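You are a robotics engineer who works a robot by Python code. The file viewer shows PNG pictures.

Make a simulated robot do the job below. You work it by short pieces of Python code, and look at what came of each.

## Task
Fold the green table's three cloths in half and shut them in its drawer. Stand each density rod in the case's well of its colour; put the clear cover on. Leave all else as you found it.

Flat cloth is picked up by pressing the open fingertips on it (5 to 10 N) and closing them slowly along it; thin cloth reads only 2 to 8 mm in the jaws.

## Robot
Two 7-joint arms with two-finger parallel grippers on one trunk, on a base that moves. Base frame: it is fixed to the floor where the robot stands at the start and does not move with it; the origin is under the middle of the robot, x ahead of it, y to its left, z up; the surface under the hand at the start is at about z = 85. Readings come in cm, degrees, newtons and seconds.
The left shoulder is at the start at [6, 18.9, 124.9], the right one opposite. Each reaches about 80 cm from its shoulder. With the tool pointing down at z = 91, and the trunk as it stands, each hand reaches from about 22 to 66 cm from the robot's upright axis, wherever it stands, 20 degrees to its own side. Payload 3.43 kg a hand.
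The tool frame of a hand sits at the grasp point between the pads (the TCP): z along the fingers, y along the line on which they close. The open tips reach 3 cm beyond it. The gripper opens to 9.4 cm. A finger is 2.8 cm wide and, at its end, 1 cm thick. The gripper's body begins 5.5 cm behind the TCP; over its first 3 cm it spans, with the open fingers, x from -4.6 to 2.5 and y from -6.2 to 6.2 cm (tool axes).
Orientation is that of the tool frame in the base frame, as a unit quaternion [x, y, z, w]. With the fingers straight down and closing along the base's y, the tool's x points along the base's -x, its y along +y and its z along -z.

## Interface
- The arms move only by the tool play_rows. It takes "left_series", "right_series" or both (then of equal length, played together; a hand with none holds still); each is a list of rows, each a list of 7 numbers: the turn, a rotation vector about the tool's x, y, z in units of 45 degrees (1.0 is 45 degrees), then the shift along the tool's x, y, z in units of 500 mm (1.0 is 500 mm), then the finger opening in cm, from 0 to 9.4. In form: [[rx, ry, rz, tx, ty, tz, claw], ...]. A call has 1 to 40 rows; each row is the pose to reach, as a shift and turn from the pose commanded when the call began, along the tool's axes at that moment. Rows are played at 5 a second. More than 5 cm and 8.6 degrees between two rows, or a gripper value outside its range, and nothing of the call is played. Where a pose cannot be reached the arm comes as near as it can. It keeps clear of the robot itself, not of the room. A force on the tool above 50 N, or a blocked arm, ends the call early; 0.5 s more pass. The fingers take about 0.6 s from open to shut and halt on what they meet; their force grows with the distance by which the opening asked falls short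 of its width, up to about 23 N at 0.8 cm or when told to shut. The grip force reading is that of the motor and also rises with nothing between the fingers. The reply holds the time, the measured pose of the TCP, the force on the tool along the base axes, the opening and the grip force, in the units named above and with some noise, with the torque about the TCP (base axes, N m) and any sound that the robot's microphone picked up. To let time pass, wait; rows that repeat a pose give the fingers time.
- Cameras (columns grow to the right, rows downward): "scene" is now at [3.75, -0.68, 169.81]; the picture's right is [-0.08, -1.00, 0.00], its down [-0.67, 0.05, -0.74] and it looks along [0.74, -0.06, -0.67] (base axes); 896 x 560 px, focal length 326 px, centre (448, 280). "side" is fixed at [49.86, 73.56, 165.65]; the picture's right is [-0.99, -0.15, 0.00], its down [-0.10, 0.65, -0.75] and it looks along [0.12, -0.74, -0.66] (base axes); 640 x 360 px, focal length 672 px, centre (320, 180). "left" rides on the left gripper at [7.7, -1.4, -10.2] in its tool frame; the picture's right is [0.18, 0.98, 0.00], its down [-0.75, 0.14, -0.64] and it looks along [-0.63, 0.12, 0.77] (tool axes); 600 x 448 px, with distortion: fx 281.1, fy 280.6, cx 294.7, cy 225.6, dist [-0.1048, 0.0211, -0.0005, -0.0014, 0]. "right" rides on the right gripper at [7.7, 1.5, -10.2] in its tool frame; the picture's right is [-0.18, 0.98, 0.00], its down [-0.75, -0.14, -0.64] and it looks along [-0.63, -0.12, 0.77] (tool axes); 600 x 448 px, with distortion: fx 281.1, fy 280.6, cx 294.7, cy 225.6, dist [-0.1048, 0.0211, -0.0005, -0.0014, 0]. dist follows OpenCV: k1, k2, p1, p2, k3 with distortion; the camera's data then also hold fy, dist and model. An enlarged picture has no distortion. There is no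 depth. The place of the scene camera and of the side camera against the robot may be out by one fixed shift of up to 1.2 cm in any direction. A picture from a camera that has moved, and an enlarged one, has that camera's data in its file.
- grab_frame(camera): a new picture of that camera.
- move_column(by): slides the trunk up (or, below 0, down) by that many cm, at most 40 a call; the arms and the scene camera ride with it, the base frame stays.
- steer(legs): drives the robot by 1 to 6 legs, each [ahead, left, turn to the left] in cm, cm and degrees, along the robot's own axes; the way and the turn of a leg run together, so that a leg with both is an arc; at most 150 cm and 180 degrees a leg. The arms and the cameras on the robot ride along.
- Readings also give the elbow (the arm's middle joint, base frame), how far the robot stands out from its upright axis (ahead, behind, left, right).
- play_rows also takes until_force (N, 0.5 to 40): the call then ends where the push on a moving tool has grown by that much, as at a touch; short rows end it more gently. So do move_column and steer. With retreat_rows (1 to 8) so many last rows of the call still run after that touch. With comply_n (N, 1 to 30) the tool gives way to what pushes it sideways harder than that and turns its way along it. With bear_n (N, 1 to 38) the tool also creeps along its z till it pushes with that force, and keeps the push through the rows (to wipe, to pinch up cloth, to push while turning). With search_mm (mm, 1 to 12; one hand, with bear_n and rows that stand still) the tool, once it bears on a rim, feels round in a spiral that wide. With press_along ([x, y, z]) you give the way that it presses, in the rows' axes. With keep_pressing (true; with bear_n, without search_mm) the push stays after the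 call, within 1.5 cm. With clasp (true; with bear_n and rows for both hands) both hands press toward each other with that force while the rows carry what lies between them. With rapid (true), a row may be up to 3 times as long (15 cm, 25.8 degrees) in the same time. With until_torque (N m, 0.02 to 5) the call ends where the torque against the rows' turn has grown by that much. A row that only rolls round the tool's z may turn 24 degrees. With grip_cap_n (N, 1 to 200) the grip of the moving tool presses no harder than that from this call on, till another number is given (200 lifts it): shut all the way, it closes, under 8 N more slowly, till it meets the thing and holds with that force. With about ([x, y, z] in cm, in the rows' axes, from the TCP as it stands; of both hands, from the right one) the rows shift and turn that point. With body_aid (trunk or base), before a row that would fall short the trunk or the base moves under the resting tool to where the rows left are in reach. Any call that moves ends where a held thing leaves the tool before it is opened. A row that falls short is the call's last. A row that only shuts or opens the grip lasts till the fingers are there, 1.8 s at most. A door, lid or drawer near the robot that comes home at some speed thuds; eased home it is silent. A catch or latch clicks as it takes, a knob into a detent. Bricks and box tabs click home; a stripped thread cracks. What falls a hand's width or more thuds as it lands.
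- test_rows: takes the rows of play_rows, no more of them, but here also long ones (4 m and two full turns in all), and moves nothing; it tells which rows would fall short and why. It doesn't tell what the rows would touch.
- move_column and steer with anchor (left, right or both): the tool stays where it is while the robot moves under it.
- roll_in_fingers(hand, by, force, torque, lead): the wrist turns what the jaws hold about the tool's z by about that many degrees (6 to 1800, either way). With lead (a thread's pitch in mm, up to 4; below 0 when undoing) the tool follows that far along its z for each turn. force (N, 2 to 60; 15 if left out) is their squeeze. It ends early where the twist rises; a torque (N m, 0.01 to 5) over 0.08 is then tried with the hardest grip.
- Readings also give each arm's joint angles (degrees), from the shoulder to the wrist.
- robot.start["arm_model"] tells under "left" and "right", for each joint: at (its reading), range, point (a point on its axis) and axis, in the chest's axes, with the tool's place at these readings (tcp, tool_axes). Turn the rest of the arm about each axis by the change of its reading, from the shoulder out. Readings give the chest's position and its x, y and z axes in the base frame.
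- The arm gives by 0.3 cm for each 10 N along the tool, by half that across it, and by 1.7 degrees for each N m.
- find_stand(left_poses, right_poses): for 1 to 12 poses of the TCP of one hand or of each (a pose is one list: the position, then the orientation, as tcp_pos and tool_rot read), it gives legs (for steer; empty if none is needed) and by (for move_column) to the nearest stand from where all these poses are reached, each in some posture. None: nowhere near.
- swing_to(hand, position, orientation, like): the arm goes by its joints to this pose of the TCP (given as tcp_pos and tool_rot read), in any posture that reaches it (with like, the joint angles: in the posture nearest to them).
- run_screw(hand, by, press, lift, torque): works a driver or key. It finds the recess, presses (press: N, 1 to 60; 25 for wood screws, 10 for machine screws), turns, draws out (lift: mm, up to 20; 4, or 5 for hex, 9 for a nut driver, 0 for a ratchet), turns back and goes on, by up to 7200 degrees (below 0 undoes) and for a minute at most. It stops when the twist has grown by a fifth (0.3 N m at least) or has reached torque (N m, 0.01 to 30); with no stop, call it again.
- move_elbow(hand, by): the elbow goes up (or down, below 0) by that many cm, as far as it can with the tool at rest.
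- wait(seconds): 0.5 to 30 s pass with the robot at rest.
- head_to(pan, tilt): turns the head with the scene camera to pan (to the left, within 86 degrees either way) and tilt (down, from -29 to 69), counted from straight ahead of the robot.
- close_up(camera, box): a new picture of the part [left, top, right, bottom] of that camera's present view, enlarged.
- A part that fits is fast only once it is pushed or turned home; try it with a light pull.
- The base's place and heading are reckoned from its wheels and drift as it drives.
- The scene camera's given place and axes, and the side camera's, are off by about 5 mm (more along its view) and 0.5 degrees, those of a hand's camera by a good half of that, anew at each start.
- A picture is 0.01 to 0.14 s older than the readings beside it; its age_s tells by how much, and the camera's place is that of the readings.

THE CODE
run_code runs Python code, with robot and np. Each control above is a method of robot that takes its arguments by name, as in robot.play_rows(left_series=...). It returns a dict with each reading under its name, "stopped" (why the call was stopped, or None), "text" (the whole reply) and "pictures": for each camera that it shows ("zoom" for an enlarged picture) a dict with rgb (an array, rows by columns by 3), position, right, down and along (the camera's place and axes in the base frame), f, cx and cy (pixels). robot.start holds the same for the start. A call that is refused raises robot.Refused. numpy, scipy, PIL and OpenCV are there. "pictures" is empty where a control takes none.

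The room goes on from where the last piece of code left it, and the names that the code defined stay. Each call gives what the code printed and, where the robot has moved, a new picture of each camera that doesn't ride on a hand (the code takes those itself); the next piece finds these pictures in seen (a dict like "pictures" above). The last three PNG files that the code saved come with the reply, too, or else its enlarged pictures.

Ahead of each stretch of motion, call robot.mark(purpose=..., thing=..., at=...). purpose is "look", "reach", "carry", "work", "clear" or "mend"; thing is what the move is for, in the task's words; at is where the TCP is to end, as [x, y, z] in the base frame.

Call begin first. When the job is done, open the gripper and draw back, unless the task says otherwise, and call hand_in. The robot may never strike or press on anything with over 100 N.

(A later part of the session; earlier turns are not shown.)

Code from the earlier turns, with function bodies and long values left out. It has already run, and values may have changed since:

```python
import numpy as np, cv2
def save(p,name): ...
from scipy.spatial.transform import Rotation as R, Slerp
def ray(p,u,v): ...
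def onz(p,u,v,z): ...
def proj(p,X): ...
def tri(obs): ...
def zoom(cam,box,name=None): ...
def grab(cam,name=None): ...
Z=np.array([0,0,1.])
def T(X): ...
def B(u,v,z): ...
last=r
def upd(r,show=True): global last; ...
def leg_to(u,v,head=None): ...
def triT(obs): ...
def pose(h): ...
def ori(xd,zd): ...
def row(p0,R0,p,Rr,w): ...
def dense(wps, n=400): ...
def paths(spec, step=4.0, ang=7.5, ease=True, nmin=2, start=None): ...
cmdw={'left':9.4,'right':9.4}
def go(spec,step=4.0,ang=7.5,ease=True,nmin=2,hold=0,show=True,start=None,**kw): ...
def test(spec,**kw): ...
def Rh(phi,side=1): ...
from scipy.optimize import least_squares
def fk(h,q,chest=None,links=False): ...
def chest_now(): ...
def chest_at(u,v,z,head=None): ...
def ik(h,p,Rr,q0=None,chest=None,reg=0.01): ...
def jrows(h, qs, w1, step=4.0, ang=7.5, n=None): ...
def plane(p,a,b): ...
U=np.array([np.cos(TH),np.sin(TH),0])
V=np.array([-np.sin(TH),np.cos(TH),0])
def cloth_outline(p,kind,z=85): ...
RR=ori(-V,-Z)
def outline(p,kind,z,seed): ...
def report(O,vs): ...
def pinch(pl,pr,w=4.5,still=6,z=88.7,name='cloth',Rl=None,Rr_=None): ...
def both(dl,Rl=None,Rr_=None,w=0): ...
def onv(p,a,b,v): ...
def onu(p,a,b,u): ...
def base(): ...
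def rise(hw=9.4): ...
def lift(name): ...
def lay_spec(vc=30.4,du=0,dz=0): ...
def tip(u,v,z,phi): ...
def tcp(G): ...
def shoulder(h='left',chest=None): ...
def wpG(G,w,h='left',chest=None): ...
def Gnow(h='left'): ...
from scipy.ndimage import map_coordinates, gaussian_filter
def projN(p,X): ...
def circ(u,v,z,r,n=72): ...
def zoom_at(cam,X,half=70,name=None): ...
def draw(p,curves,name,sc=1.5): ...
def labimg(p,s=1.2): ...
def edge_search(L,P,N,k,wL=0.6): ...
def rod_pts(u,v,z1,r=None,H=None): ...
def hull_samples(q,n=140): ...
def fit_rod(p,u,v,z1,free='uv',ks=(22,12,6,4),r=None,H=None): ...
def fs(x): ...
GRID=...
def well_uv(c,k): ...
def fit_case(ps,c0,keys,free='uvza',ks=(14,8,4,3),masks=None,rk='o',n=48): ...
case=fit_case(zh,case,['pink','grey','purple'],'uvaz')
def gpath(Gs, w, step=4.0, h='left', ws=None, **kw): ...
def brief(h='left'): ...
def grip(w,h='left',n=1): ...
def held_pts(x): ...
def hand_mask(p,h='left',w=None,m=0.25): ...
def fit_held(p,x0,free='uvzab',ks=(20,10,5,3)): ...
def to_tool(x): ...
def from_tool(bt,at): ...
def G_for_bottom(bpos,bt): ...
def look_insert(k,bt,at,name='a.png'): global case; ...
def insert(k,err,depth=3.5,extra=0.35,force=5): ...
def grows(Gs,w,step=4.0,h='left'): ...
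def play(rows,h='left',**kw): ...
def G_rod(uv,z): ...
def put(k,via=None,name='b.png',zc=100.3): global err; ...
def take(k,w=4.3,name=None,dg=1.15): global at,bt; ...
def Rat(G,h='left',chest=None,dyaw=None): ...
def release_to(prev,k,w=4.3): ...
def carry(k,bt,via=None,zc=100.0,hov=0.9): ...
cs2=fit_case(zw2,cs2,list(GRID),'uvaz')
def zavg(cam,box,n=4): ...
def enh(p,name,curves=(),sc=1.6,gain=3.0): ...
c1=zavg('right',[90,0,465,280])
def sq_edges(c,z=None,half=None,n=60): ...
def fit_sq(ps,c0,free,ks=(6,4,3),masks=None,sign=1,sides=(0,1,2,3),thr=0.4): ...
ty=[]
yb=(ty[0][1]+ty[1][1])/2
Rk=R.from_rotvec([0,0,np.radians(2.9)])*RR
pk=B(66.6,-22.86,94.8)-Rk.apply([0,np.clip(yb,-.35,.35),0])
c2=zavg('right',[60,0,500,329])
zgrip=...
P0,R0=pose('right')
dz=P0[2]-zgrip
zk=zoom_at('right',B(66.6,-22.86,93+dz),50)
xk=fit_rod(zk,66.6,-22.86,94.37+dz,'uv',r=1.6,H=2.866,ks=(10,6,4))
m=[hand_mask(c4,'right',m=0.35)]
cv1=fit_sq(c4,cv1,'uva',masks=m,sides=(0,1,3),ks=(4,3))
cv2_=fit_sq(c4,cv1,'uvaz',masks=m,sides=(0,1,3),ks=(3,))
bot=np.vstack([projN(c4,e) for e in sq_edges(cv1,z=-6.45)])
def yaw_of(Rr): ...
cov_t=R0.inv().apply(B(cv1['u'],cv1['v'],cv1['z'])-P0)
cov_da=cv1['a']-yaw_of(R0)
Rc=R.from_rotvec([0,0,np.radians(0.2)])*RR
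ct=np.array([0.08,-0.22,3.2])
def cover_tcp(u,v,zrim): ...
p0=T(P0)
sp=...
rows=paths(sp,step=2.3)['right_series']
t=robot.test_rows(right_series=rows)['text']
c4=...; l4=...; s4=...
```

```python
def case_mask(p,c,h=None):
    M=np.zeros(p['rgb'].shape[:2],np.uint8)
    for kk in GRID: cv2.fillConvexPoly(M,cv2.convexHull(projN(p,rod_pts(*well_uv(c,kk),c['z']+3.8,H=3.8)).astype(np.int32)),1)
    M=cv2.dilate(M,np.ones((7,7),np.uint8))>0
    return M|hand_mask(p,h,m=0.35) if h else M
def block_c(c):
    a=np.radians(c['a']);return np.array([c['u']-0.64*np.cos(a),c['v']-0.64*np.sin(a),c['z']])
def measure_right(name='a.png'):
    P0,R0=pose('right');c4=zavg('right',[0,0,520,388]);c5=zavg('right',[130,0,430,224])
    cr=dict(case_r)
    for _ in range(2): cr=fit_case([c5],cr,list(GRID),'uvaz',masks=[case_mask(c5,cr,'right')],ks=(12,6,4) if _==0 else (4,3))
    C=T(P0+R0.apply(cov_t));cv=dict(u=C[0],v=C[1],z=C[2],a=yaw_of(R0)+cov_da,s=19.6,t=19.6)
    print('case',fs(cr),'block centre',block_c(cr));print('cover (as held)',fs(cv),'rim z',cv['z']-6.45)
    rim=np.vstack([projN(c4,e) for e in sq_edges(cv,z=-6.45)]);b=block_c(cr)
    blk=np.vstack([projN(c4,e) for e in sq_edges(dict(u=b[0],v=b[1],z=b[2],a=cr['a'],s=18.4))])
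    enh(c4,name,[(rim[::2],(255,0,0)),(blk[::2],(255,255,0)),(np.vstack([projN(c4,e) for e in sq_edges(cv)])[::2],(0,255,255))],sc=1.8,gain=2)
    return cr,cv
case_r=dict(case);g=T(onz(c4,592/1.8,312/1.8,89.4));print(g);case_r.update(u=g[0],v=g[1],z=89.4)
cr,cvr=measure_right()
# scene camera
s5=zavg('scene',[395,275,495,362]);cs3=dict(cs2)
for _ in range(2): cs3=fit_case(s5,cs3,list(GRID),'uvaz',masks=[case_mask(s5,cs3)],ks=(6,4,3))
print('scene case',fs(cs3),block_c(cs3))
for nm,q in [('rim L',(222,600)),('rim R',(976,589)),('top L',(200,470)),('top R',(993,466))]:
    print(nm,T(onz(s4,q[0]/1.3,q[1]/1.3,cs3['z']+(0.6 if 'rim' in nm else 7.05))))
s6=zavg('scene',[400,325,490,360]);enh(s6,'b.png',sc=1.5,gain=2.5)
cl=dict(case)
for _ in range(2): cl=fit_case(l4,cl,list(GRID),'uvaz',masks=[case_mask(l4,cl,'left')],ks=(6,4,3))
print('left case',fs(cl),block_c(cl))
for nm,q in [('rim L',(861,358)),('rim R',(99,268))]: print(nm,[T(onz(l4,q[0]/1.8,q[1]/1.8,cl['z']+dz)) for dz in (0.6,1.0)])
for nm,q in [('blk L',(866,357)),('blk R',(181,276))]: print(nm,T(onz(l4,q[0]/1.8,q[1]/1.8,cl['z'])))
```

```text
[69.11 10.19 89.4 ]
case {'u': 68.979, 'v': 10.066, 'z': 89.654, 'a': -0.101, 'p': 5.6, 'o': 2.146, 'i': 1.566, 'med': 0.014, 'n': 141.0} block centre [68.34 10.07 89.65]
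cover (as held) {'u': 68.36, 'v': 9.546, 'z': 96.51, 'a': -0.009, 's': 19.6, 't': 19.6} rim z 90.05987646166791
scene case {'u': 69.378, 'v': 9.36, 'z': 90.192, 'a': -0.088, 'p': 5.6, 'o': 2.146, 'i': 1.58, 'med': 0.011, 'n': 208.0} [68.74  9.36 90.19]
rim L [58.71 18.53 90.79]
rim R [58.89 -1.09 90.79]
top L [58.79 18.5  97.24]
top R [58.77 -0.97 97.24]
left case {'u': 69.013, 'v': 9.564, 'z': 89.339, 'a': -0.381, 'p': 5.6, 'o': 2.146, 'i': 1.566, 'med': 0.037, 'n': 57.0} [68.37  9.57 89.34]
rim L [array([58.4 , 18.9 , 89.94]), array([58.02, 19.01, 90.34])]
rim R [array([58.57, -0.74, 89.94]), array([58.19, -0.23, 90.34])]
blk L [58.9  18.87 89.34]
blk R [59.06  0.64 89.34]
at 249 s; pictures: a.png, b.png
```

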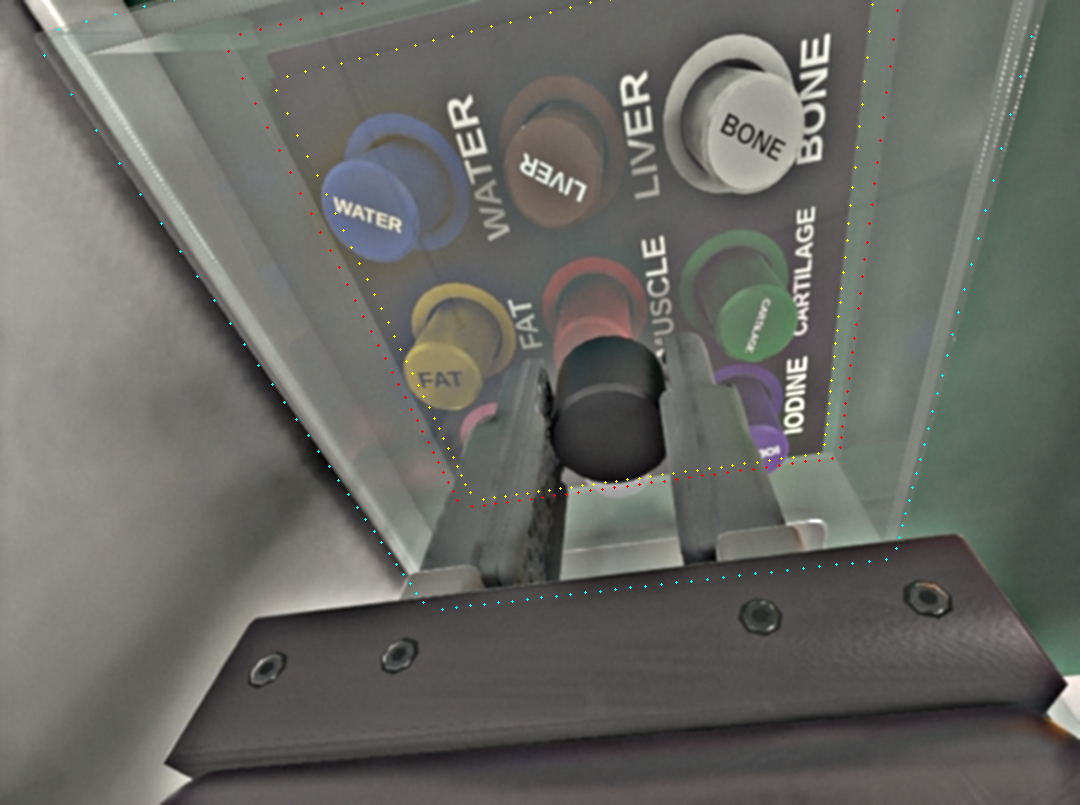

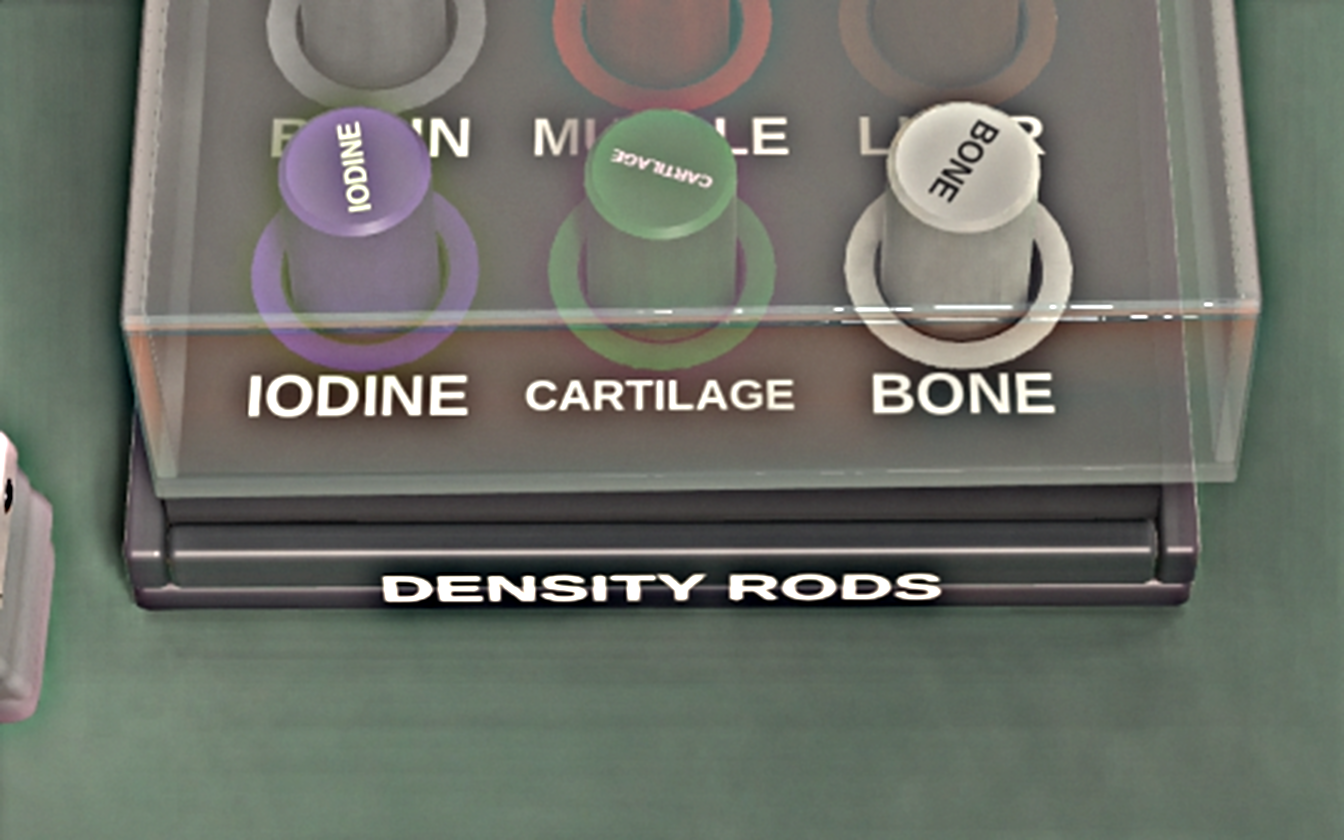

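```python
def rebase(p,c):
    # express camera p in the frame of the case's block (centre at origin, edges along U,V)
    b=block_c(c);Rz=R.from_rotvec([0,0,-np.radians(c['a'])]);q=dict(p)
    q['position']=Rz.apply(p['position']-B(*b))
    for k in ('right','down','along'): q[k]=Rz.apply(p[k])
    return q
def joint(views,c0,free='uvzaxy',ks=(7,4,3),HC=6.45):
    c=dict(c0)
    def model(d,p,ed): return np.vstack([projN(p,sq_edges(d,z=-HC*lv)[i]) for i,lv in ed])
    Ls=[labimg(v[0],0.8) for v in views]
    for k in ks:
        obs=[]
        for (p,ed,M),L in zip(views,Ls):
            P=model(c,p,ed);D=np.gradient(P.reshape(len(ed),-1,2),axis=1).reshape(-1,2);N=np.stack([D[:,1],-D[:,0]],1);N/=np.linalg.norm(N,axis=1)[:,None]
            N*=np.sign(((P-projN(p,B(c['u'],c['v'],c['z']-3)))*N).sum(1))[:,None]
            t=np.arange(-k-1,k+1.01,0.5);Q=P[:,None,:]+t[None,:,None]*N[:,None,:]
            S=np.stack([map_coordinates(L[...,i],[Q[...,1],Q[...,0]],order=1,mode='nearest') for i in range(3)],-1)
            G=np.linalg.norm(S[:,:-4]-S[:,4:],axis=-1);tt=t[2:-2]
            j=np.argmax(G*np.exp(-0.5*(tt/(0.8*k))**2),1);g=G[np.arange(len(P)),j];E=P+tt[j][:,None]*N
            H,W=L.shape[:2];ok=(P[:,0]>4)&(P[:,0]<W-5)&(P[:,1]>4)&(P[:,1]<H-5)&(g>0.6)&(g<30)
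            if M is not None: ok&=~M[np.clip(P[:,1].astype(int),0,H-1),np.clip(P[:,0].astype(int),0,W-1)]
            obs.append((p,ed,E,N,ok,np.linalg.norm(p['position'])/p['f']*20))
        def res(y):
            d=dict(c);d.update(zip(free,y));return np.concatenate([(((model(d,p,ed)-E)*N).sum(1))[ok]*w for p,ed,E,N,ok,w in obs])
        s=least_squares(res,[c[f] for f in free],loss='cauchy',f_scale=0.7,jac=lambda y:np.stack([(res(y+e*1e-4)-res(y-e*1e-4))/2e-4 for e in np.eye(len(free))],1));c.update(zip(free,s.x))
    c['med']=float(np.median(abs(res(s.x))))
    return c,[(o[2][o[4]],model(c,o[0],o[1])) for o in obs]
cl2=dict(cl);cl2['a']=-0.2;cl2=fit_case(l4,cl2,list(GRID),'uvz',masks=[case_mask(l4,cl2,'left')],ks=(4,3))
c4=zavg('right',[0,0,520,388])
views=[(rebase(c4,cr),[(0,0),(1,0),(3,0)],hand_mask(c4,'right',m=0.35)),(rebase(s5,cs3),[(1,1),(2,0),(3,0)],None),(rebase(l4,cl2),[(1,1),(2,1),(3,0)],hand_mask(l4,'left',m=0.35))]
cj,ov=joint(views,dict(u=0,v=-0.55,z=7.0,a=0.3,x=0,y=0,s=19.6,t=19.6));print(fs(cj),np.degrees([cj['x'],cj['y']]))
for (p,_,_),(E,P),nm,sc in zip(views,ov,['a.png','b.png','c.png'],[1.8,1.3,1.8]): enh(p,nm,[(P[::2],(255,0,0)),(E,(255,255,0))],sc=sc,gain=2)
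```

```text
{'u': -0.03, 'v': -0.504, 'z': 6.874, 'a': 0.281, 'x': 0.007, 'y': 0.01, 's': 19.6, 't': 19.6, 'med': 0.072} [0.42 0.58]
at 249 s; pictures: a.png, b.png, c.png
```

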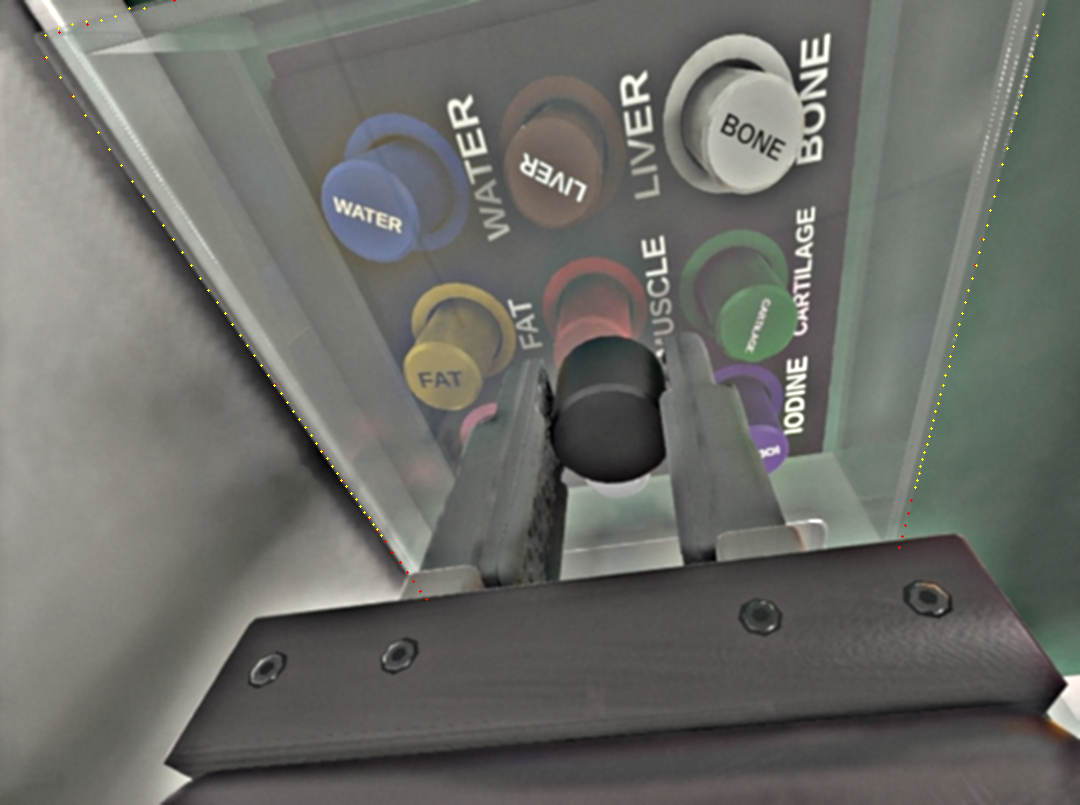

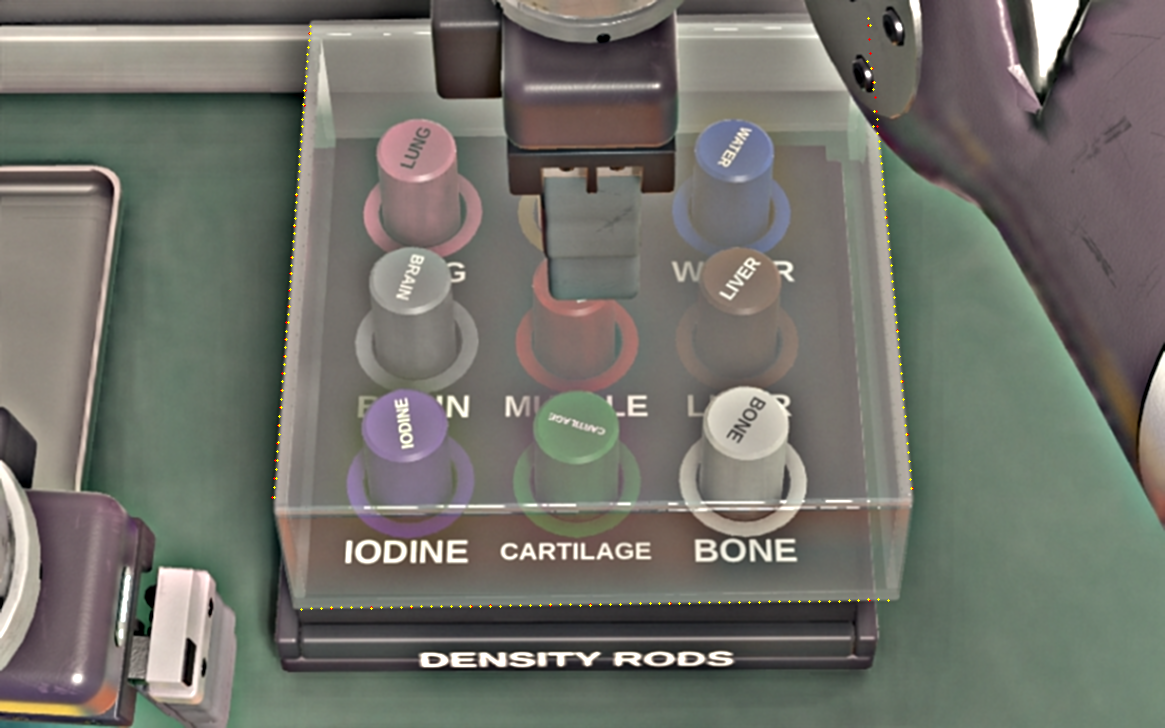

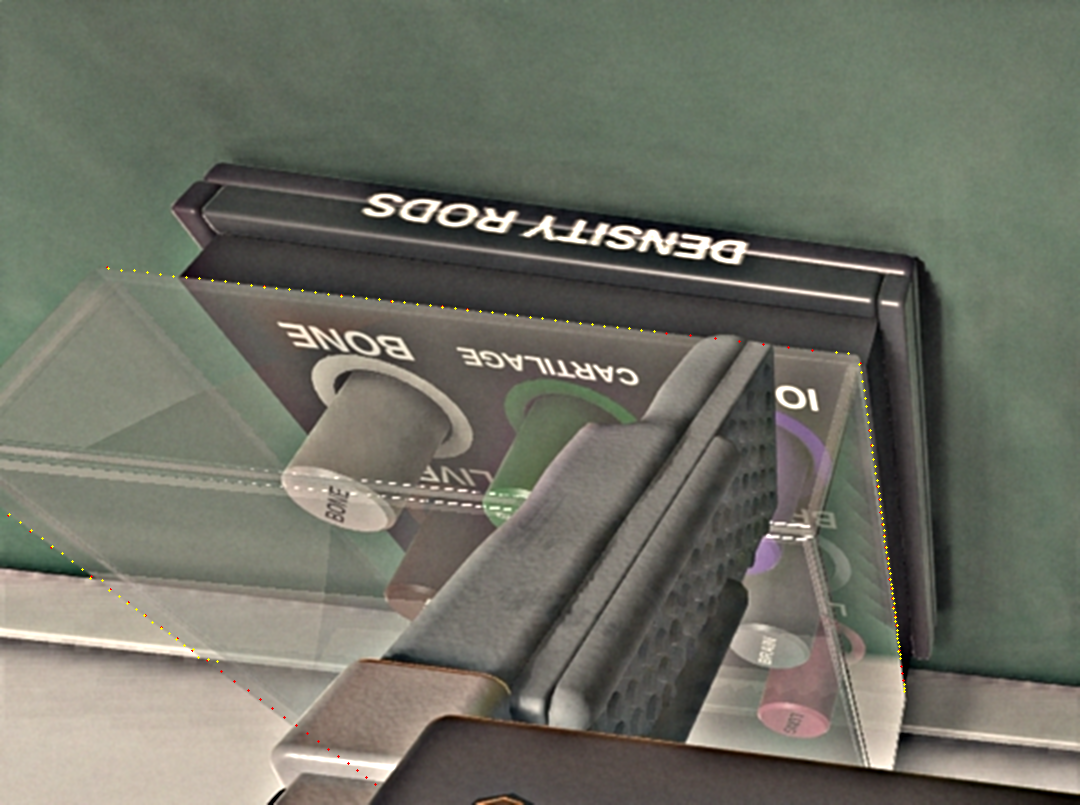

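```python
p0,R0=pose('right')
R1=R.from_rotvec(-cj['x']*V+cj['y']*U-np.radians(cj['a'])*Z)*R0
p1=p0+B(0.02,0.48,0)
rows=[row(p0,R0,p0+0.6*(p1-p0),R1,0),row(p0,R0,p1,R1,0)]+[row(p0,R0,p1-dz*Z,R1,0) for dz in (0.15,0.4,0.7,1.05,1.45,1.85,2.2,2.5,2.8,3.0)]
robot.mark(purpose='carry',thing='clear cover',at=list(p1-2.4*Z))
upd(robot.play_rows(right_series=rows,until_force=9))
print('sank',p0[2]-pose('right')[0][2],last['right_moment'])
l5=zavg('left',[10,60,290,269]);enh(l5,'b.png',sc=1.8,gain=2)
s6=zavg('scene',[395,275,495,362]);enh(s6,'c.png',sc=1.3,gain=2)
c6=zavg('right',[0,0,520,388]);enh(c6,'a.png',sc=1.8,gain=2)
```

```text
t 252.2 stopped: stopped in row 12 (right hand): the force on the tool changed by as much as was asked; the commanded pose now lies on the row's line, as far along as the tool got | base [9.58, 12.15, 19.7] T [13.19  8.09] chest z 126.34
  left T [ 50.37  25.17 102.56] F [-0.49 -0.46 -0.3 ] w 9.15 g 0.0 q [-3.7, 12.0, 41.2, 120.4, -0.9, -12.0, 1.1]
  right T [68.17 10.19 97.35] F [-0.98 -0.06 -2.1 ] w 3.17 g 23.3 q [-23.0, 65.8, 9.1, 57.4, 0.4, 47.4, -67.6]
  >> ["right joints allow a turn about the tool's z of: [240.0, -100.0]", "stopped in row 12 (right hand): the force on the tool changed by as much as was asked; the commanded pose now lies on the row's line, as far along as the tool got"]
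sank 2.3400000000000034 [0.07, -0.18, -0.04]
at 252 s; pictures: scene, side, b.png, c.png, a.png
```

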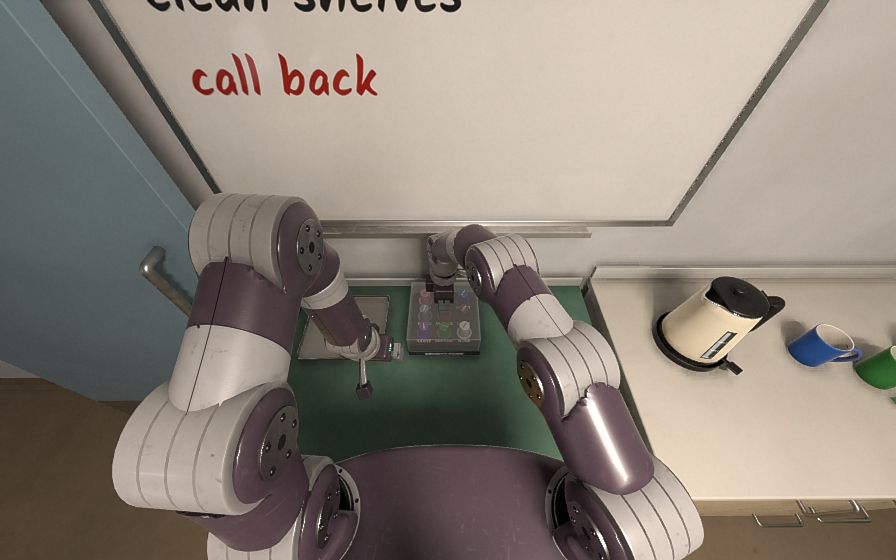

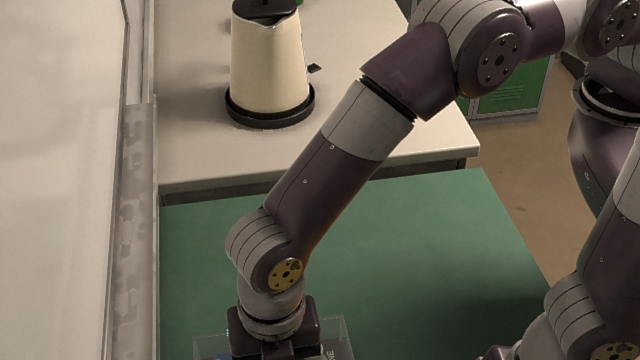

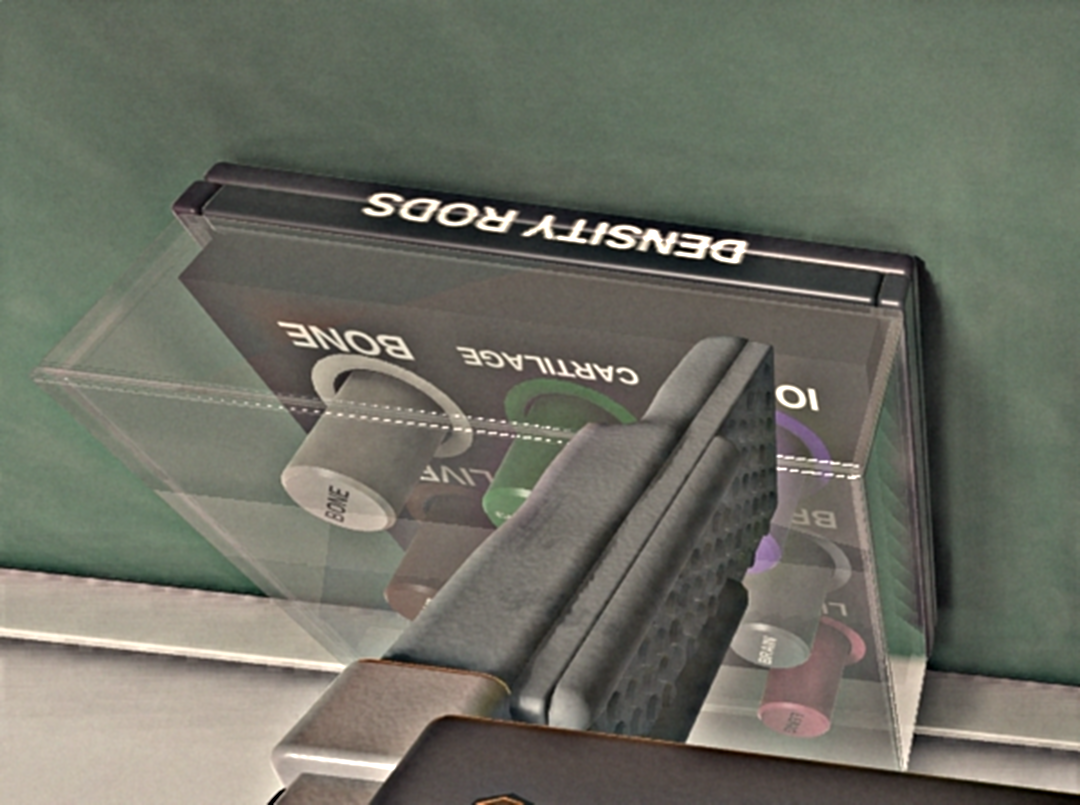

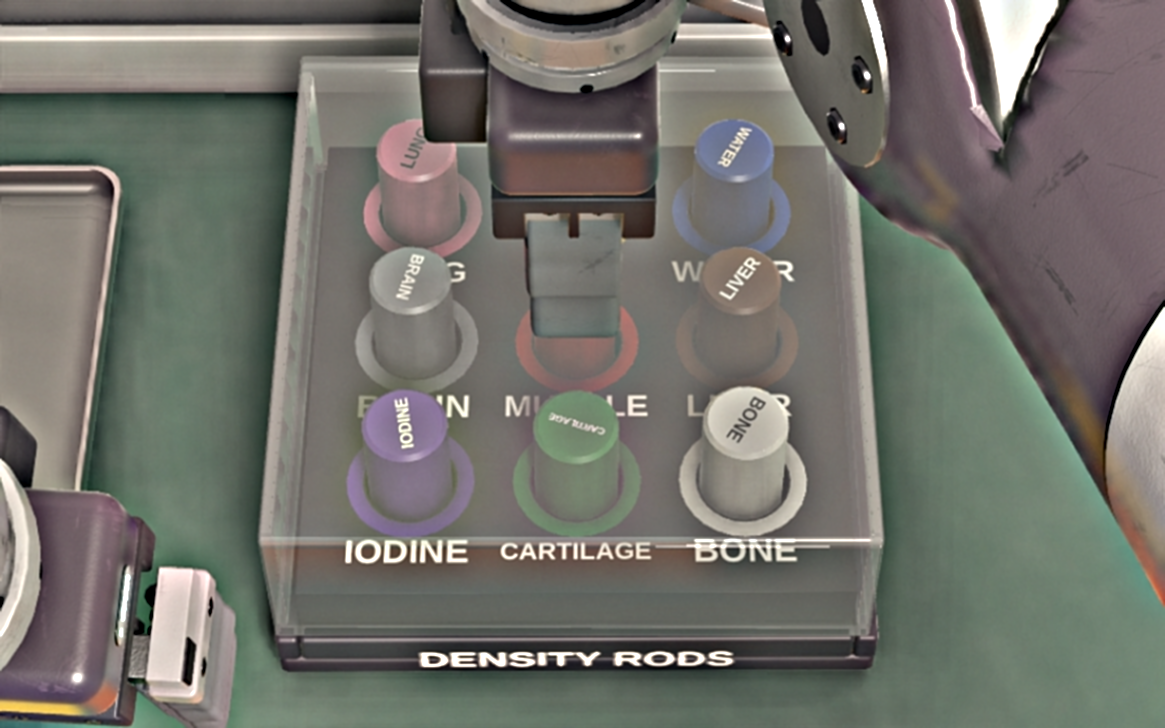

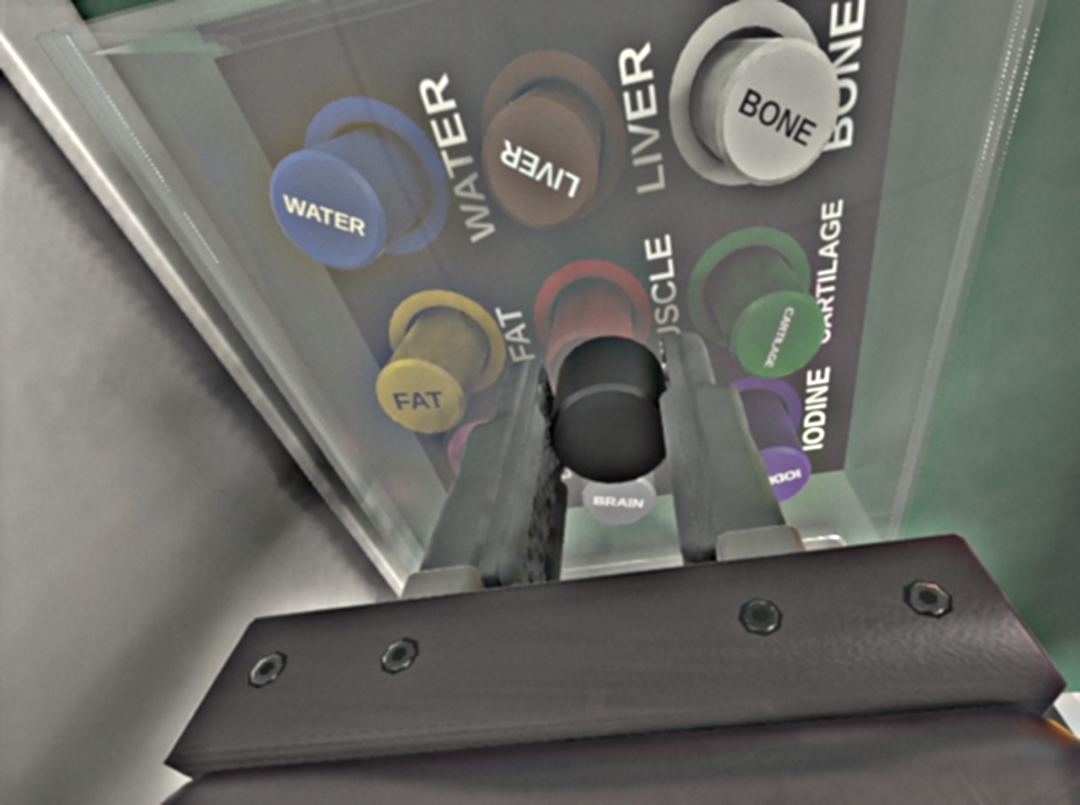

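```python
p0,R0=pose('right');pe=B(50,-12,104)
robot.mark(purpose='clear',thing='clear cover',at=list(pe))
grip(5.5,'right')
q=T(p0)
go({'right':[(B(q[0],q[1],101.8),R0,6.5),(B(62,3,103.8),R0,9.4),(pe,R0,9.4)]},step=3.5)
s7=zavg('scene',[395,275,495,362]);save(s7,'a.png')
l7=zavg('left',[10,60,290,269]);enh(l7,'b.png',sc=1.8,gain=2)
cs4=dict(cs3);cs4=fit_case(s7,cs4,list(GRID),'uvaz',masks=[case_mask(s7,cs4)],ks=(6,4,3));print(fs(cs4))
cl3=fit_case(l7,cl2,list(GRID),'uvz',masks=[case_mask(l7,cl2,'left')],ks=(4,3))
views=[(rebase(s7,cs4),[(0,0),(2,0),(3,0)],None),(rebase(l7,cl3),[(1,1),(3,0)],hand_mask(l7,'left',m=0.35))]
cf,ov=joint(views,dict(u=0,v=0,z=4.5,a=0,x=0,y=0,s=19.6,t=19.6),ks=(5,3));print(fs(cf),np.degrees([cf['x'],cf['y']]))
s8=zavg('scene',[400,322,490,362]);enh(s8,'c.png',sc=1.4,gain=2)
```

```text
t 253.0 G [68.19 10.13 95.44] F [-0.16 -0.15  0.5 ] w 5.47 g 0.0 q [-23.0, 65.6, 9.4, 57.7, 0.1, 46.6, -67.4] 
t 256.4 stopped: None | base [9.58, 12.15, 19.7] T [13.19  8.09] chest z 126.35
  left T [ 50.33  25.09 102.57] F [-0.52 -0.55 -0.2 ] w 9.15 g 0.0 q [-3.7, 12.1, 41.2, 120.2, -0.9, -11.8, 1.1]
  right T [ 50.05 -11.98 104.1 ] F [-0.29 -0.21  0.4 ] w 9.25 g 0.1 q [2.6, 18.8, 30.0, 112.8, 0.3, 18.7, -93.1]
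  >> ["right joints allow a turn about the tool's z of: [260.0, -80.0]"]
{'u': 69.397, 'v': 9.369, 'z': 90.167, 'a': -0.045, 'p': 5.6, 'o': 2.146, 'i': 1.58, 'med': 0.024, 'n': 221.0}
{'u': -0.054, 'v': 0.059, 'z': 4.566, 'a': -0.282, 'x': -0.007, 'y': -0.002, 's': 19.6, 't': 19.6, 'med': 0.083} [-0.41 -0.11]
at 256 s; pictures: scene, side, a.png, b.png, c.png
```

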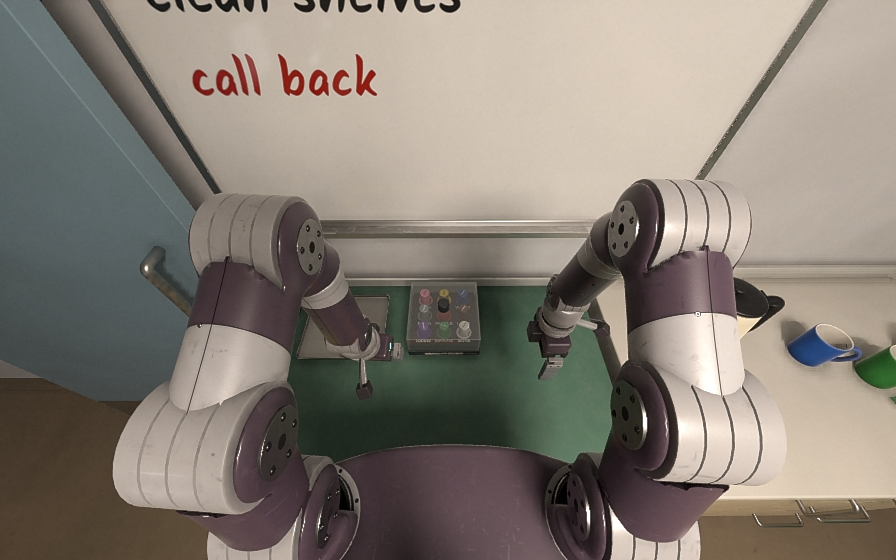

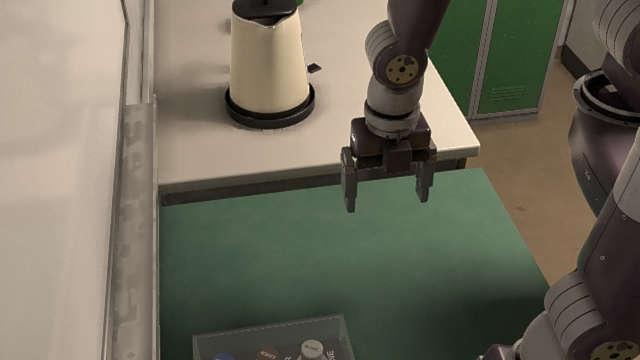

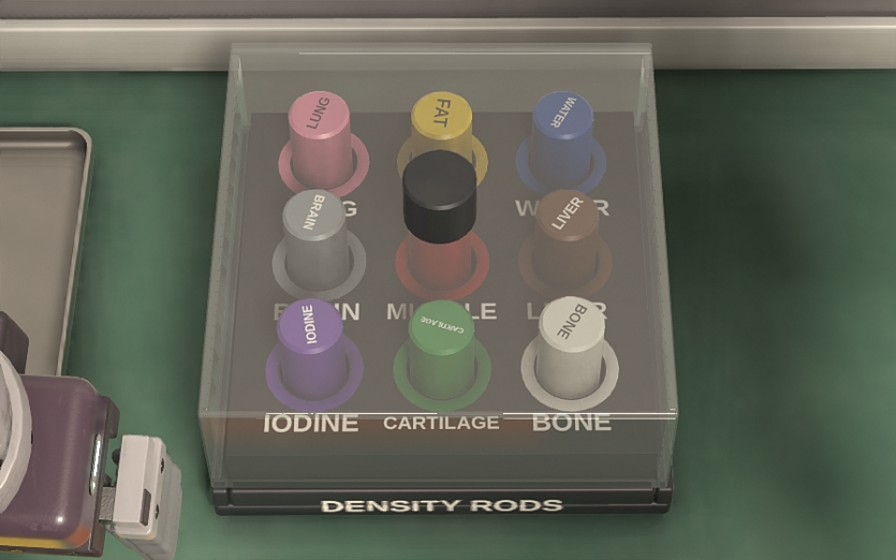

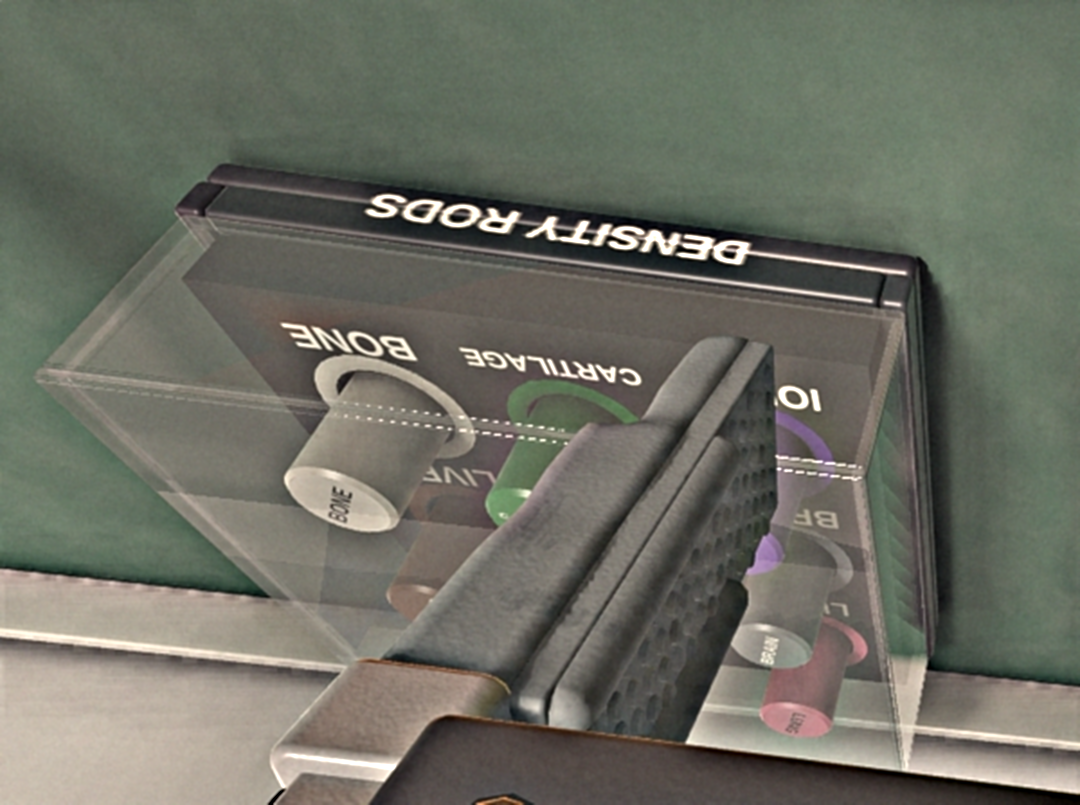

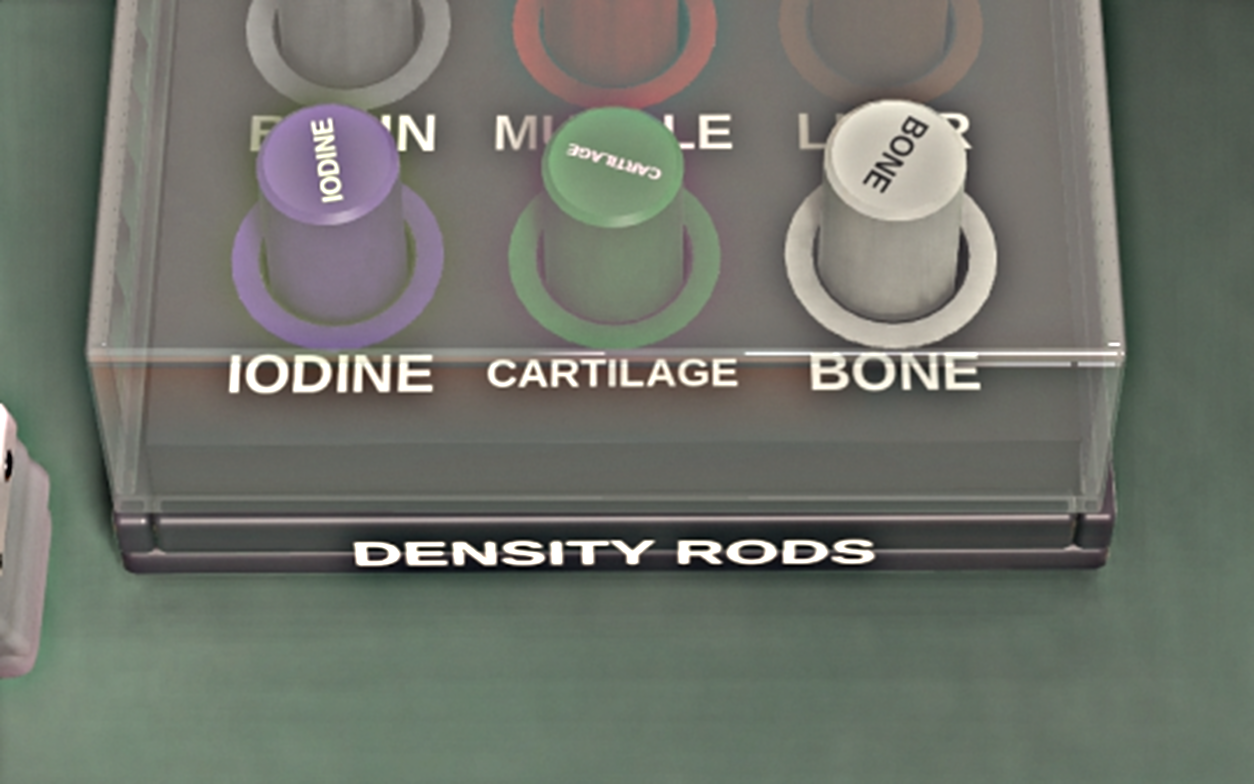

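Request:
hand_in()

```text
Handed in.
```

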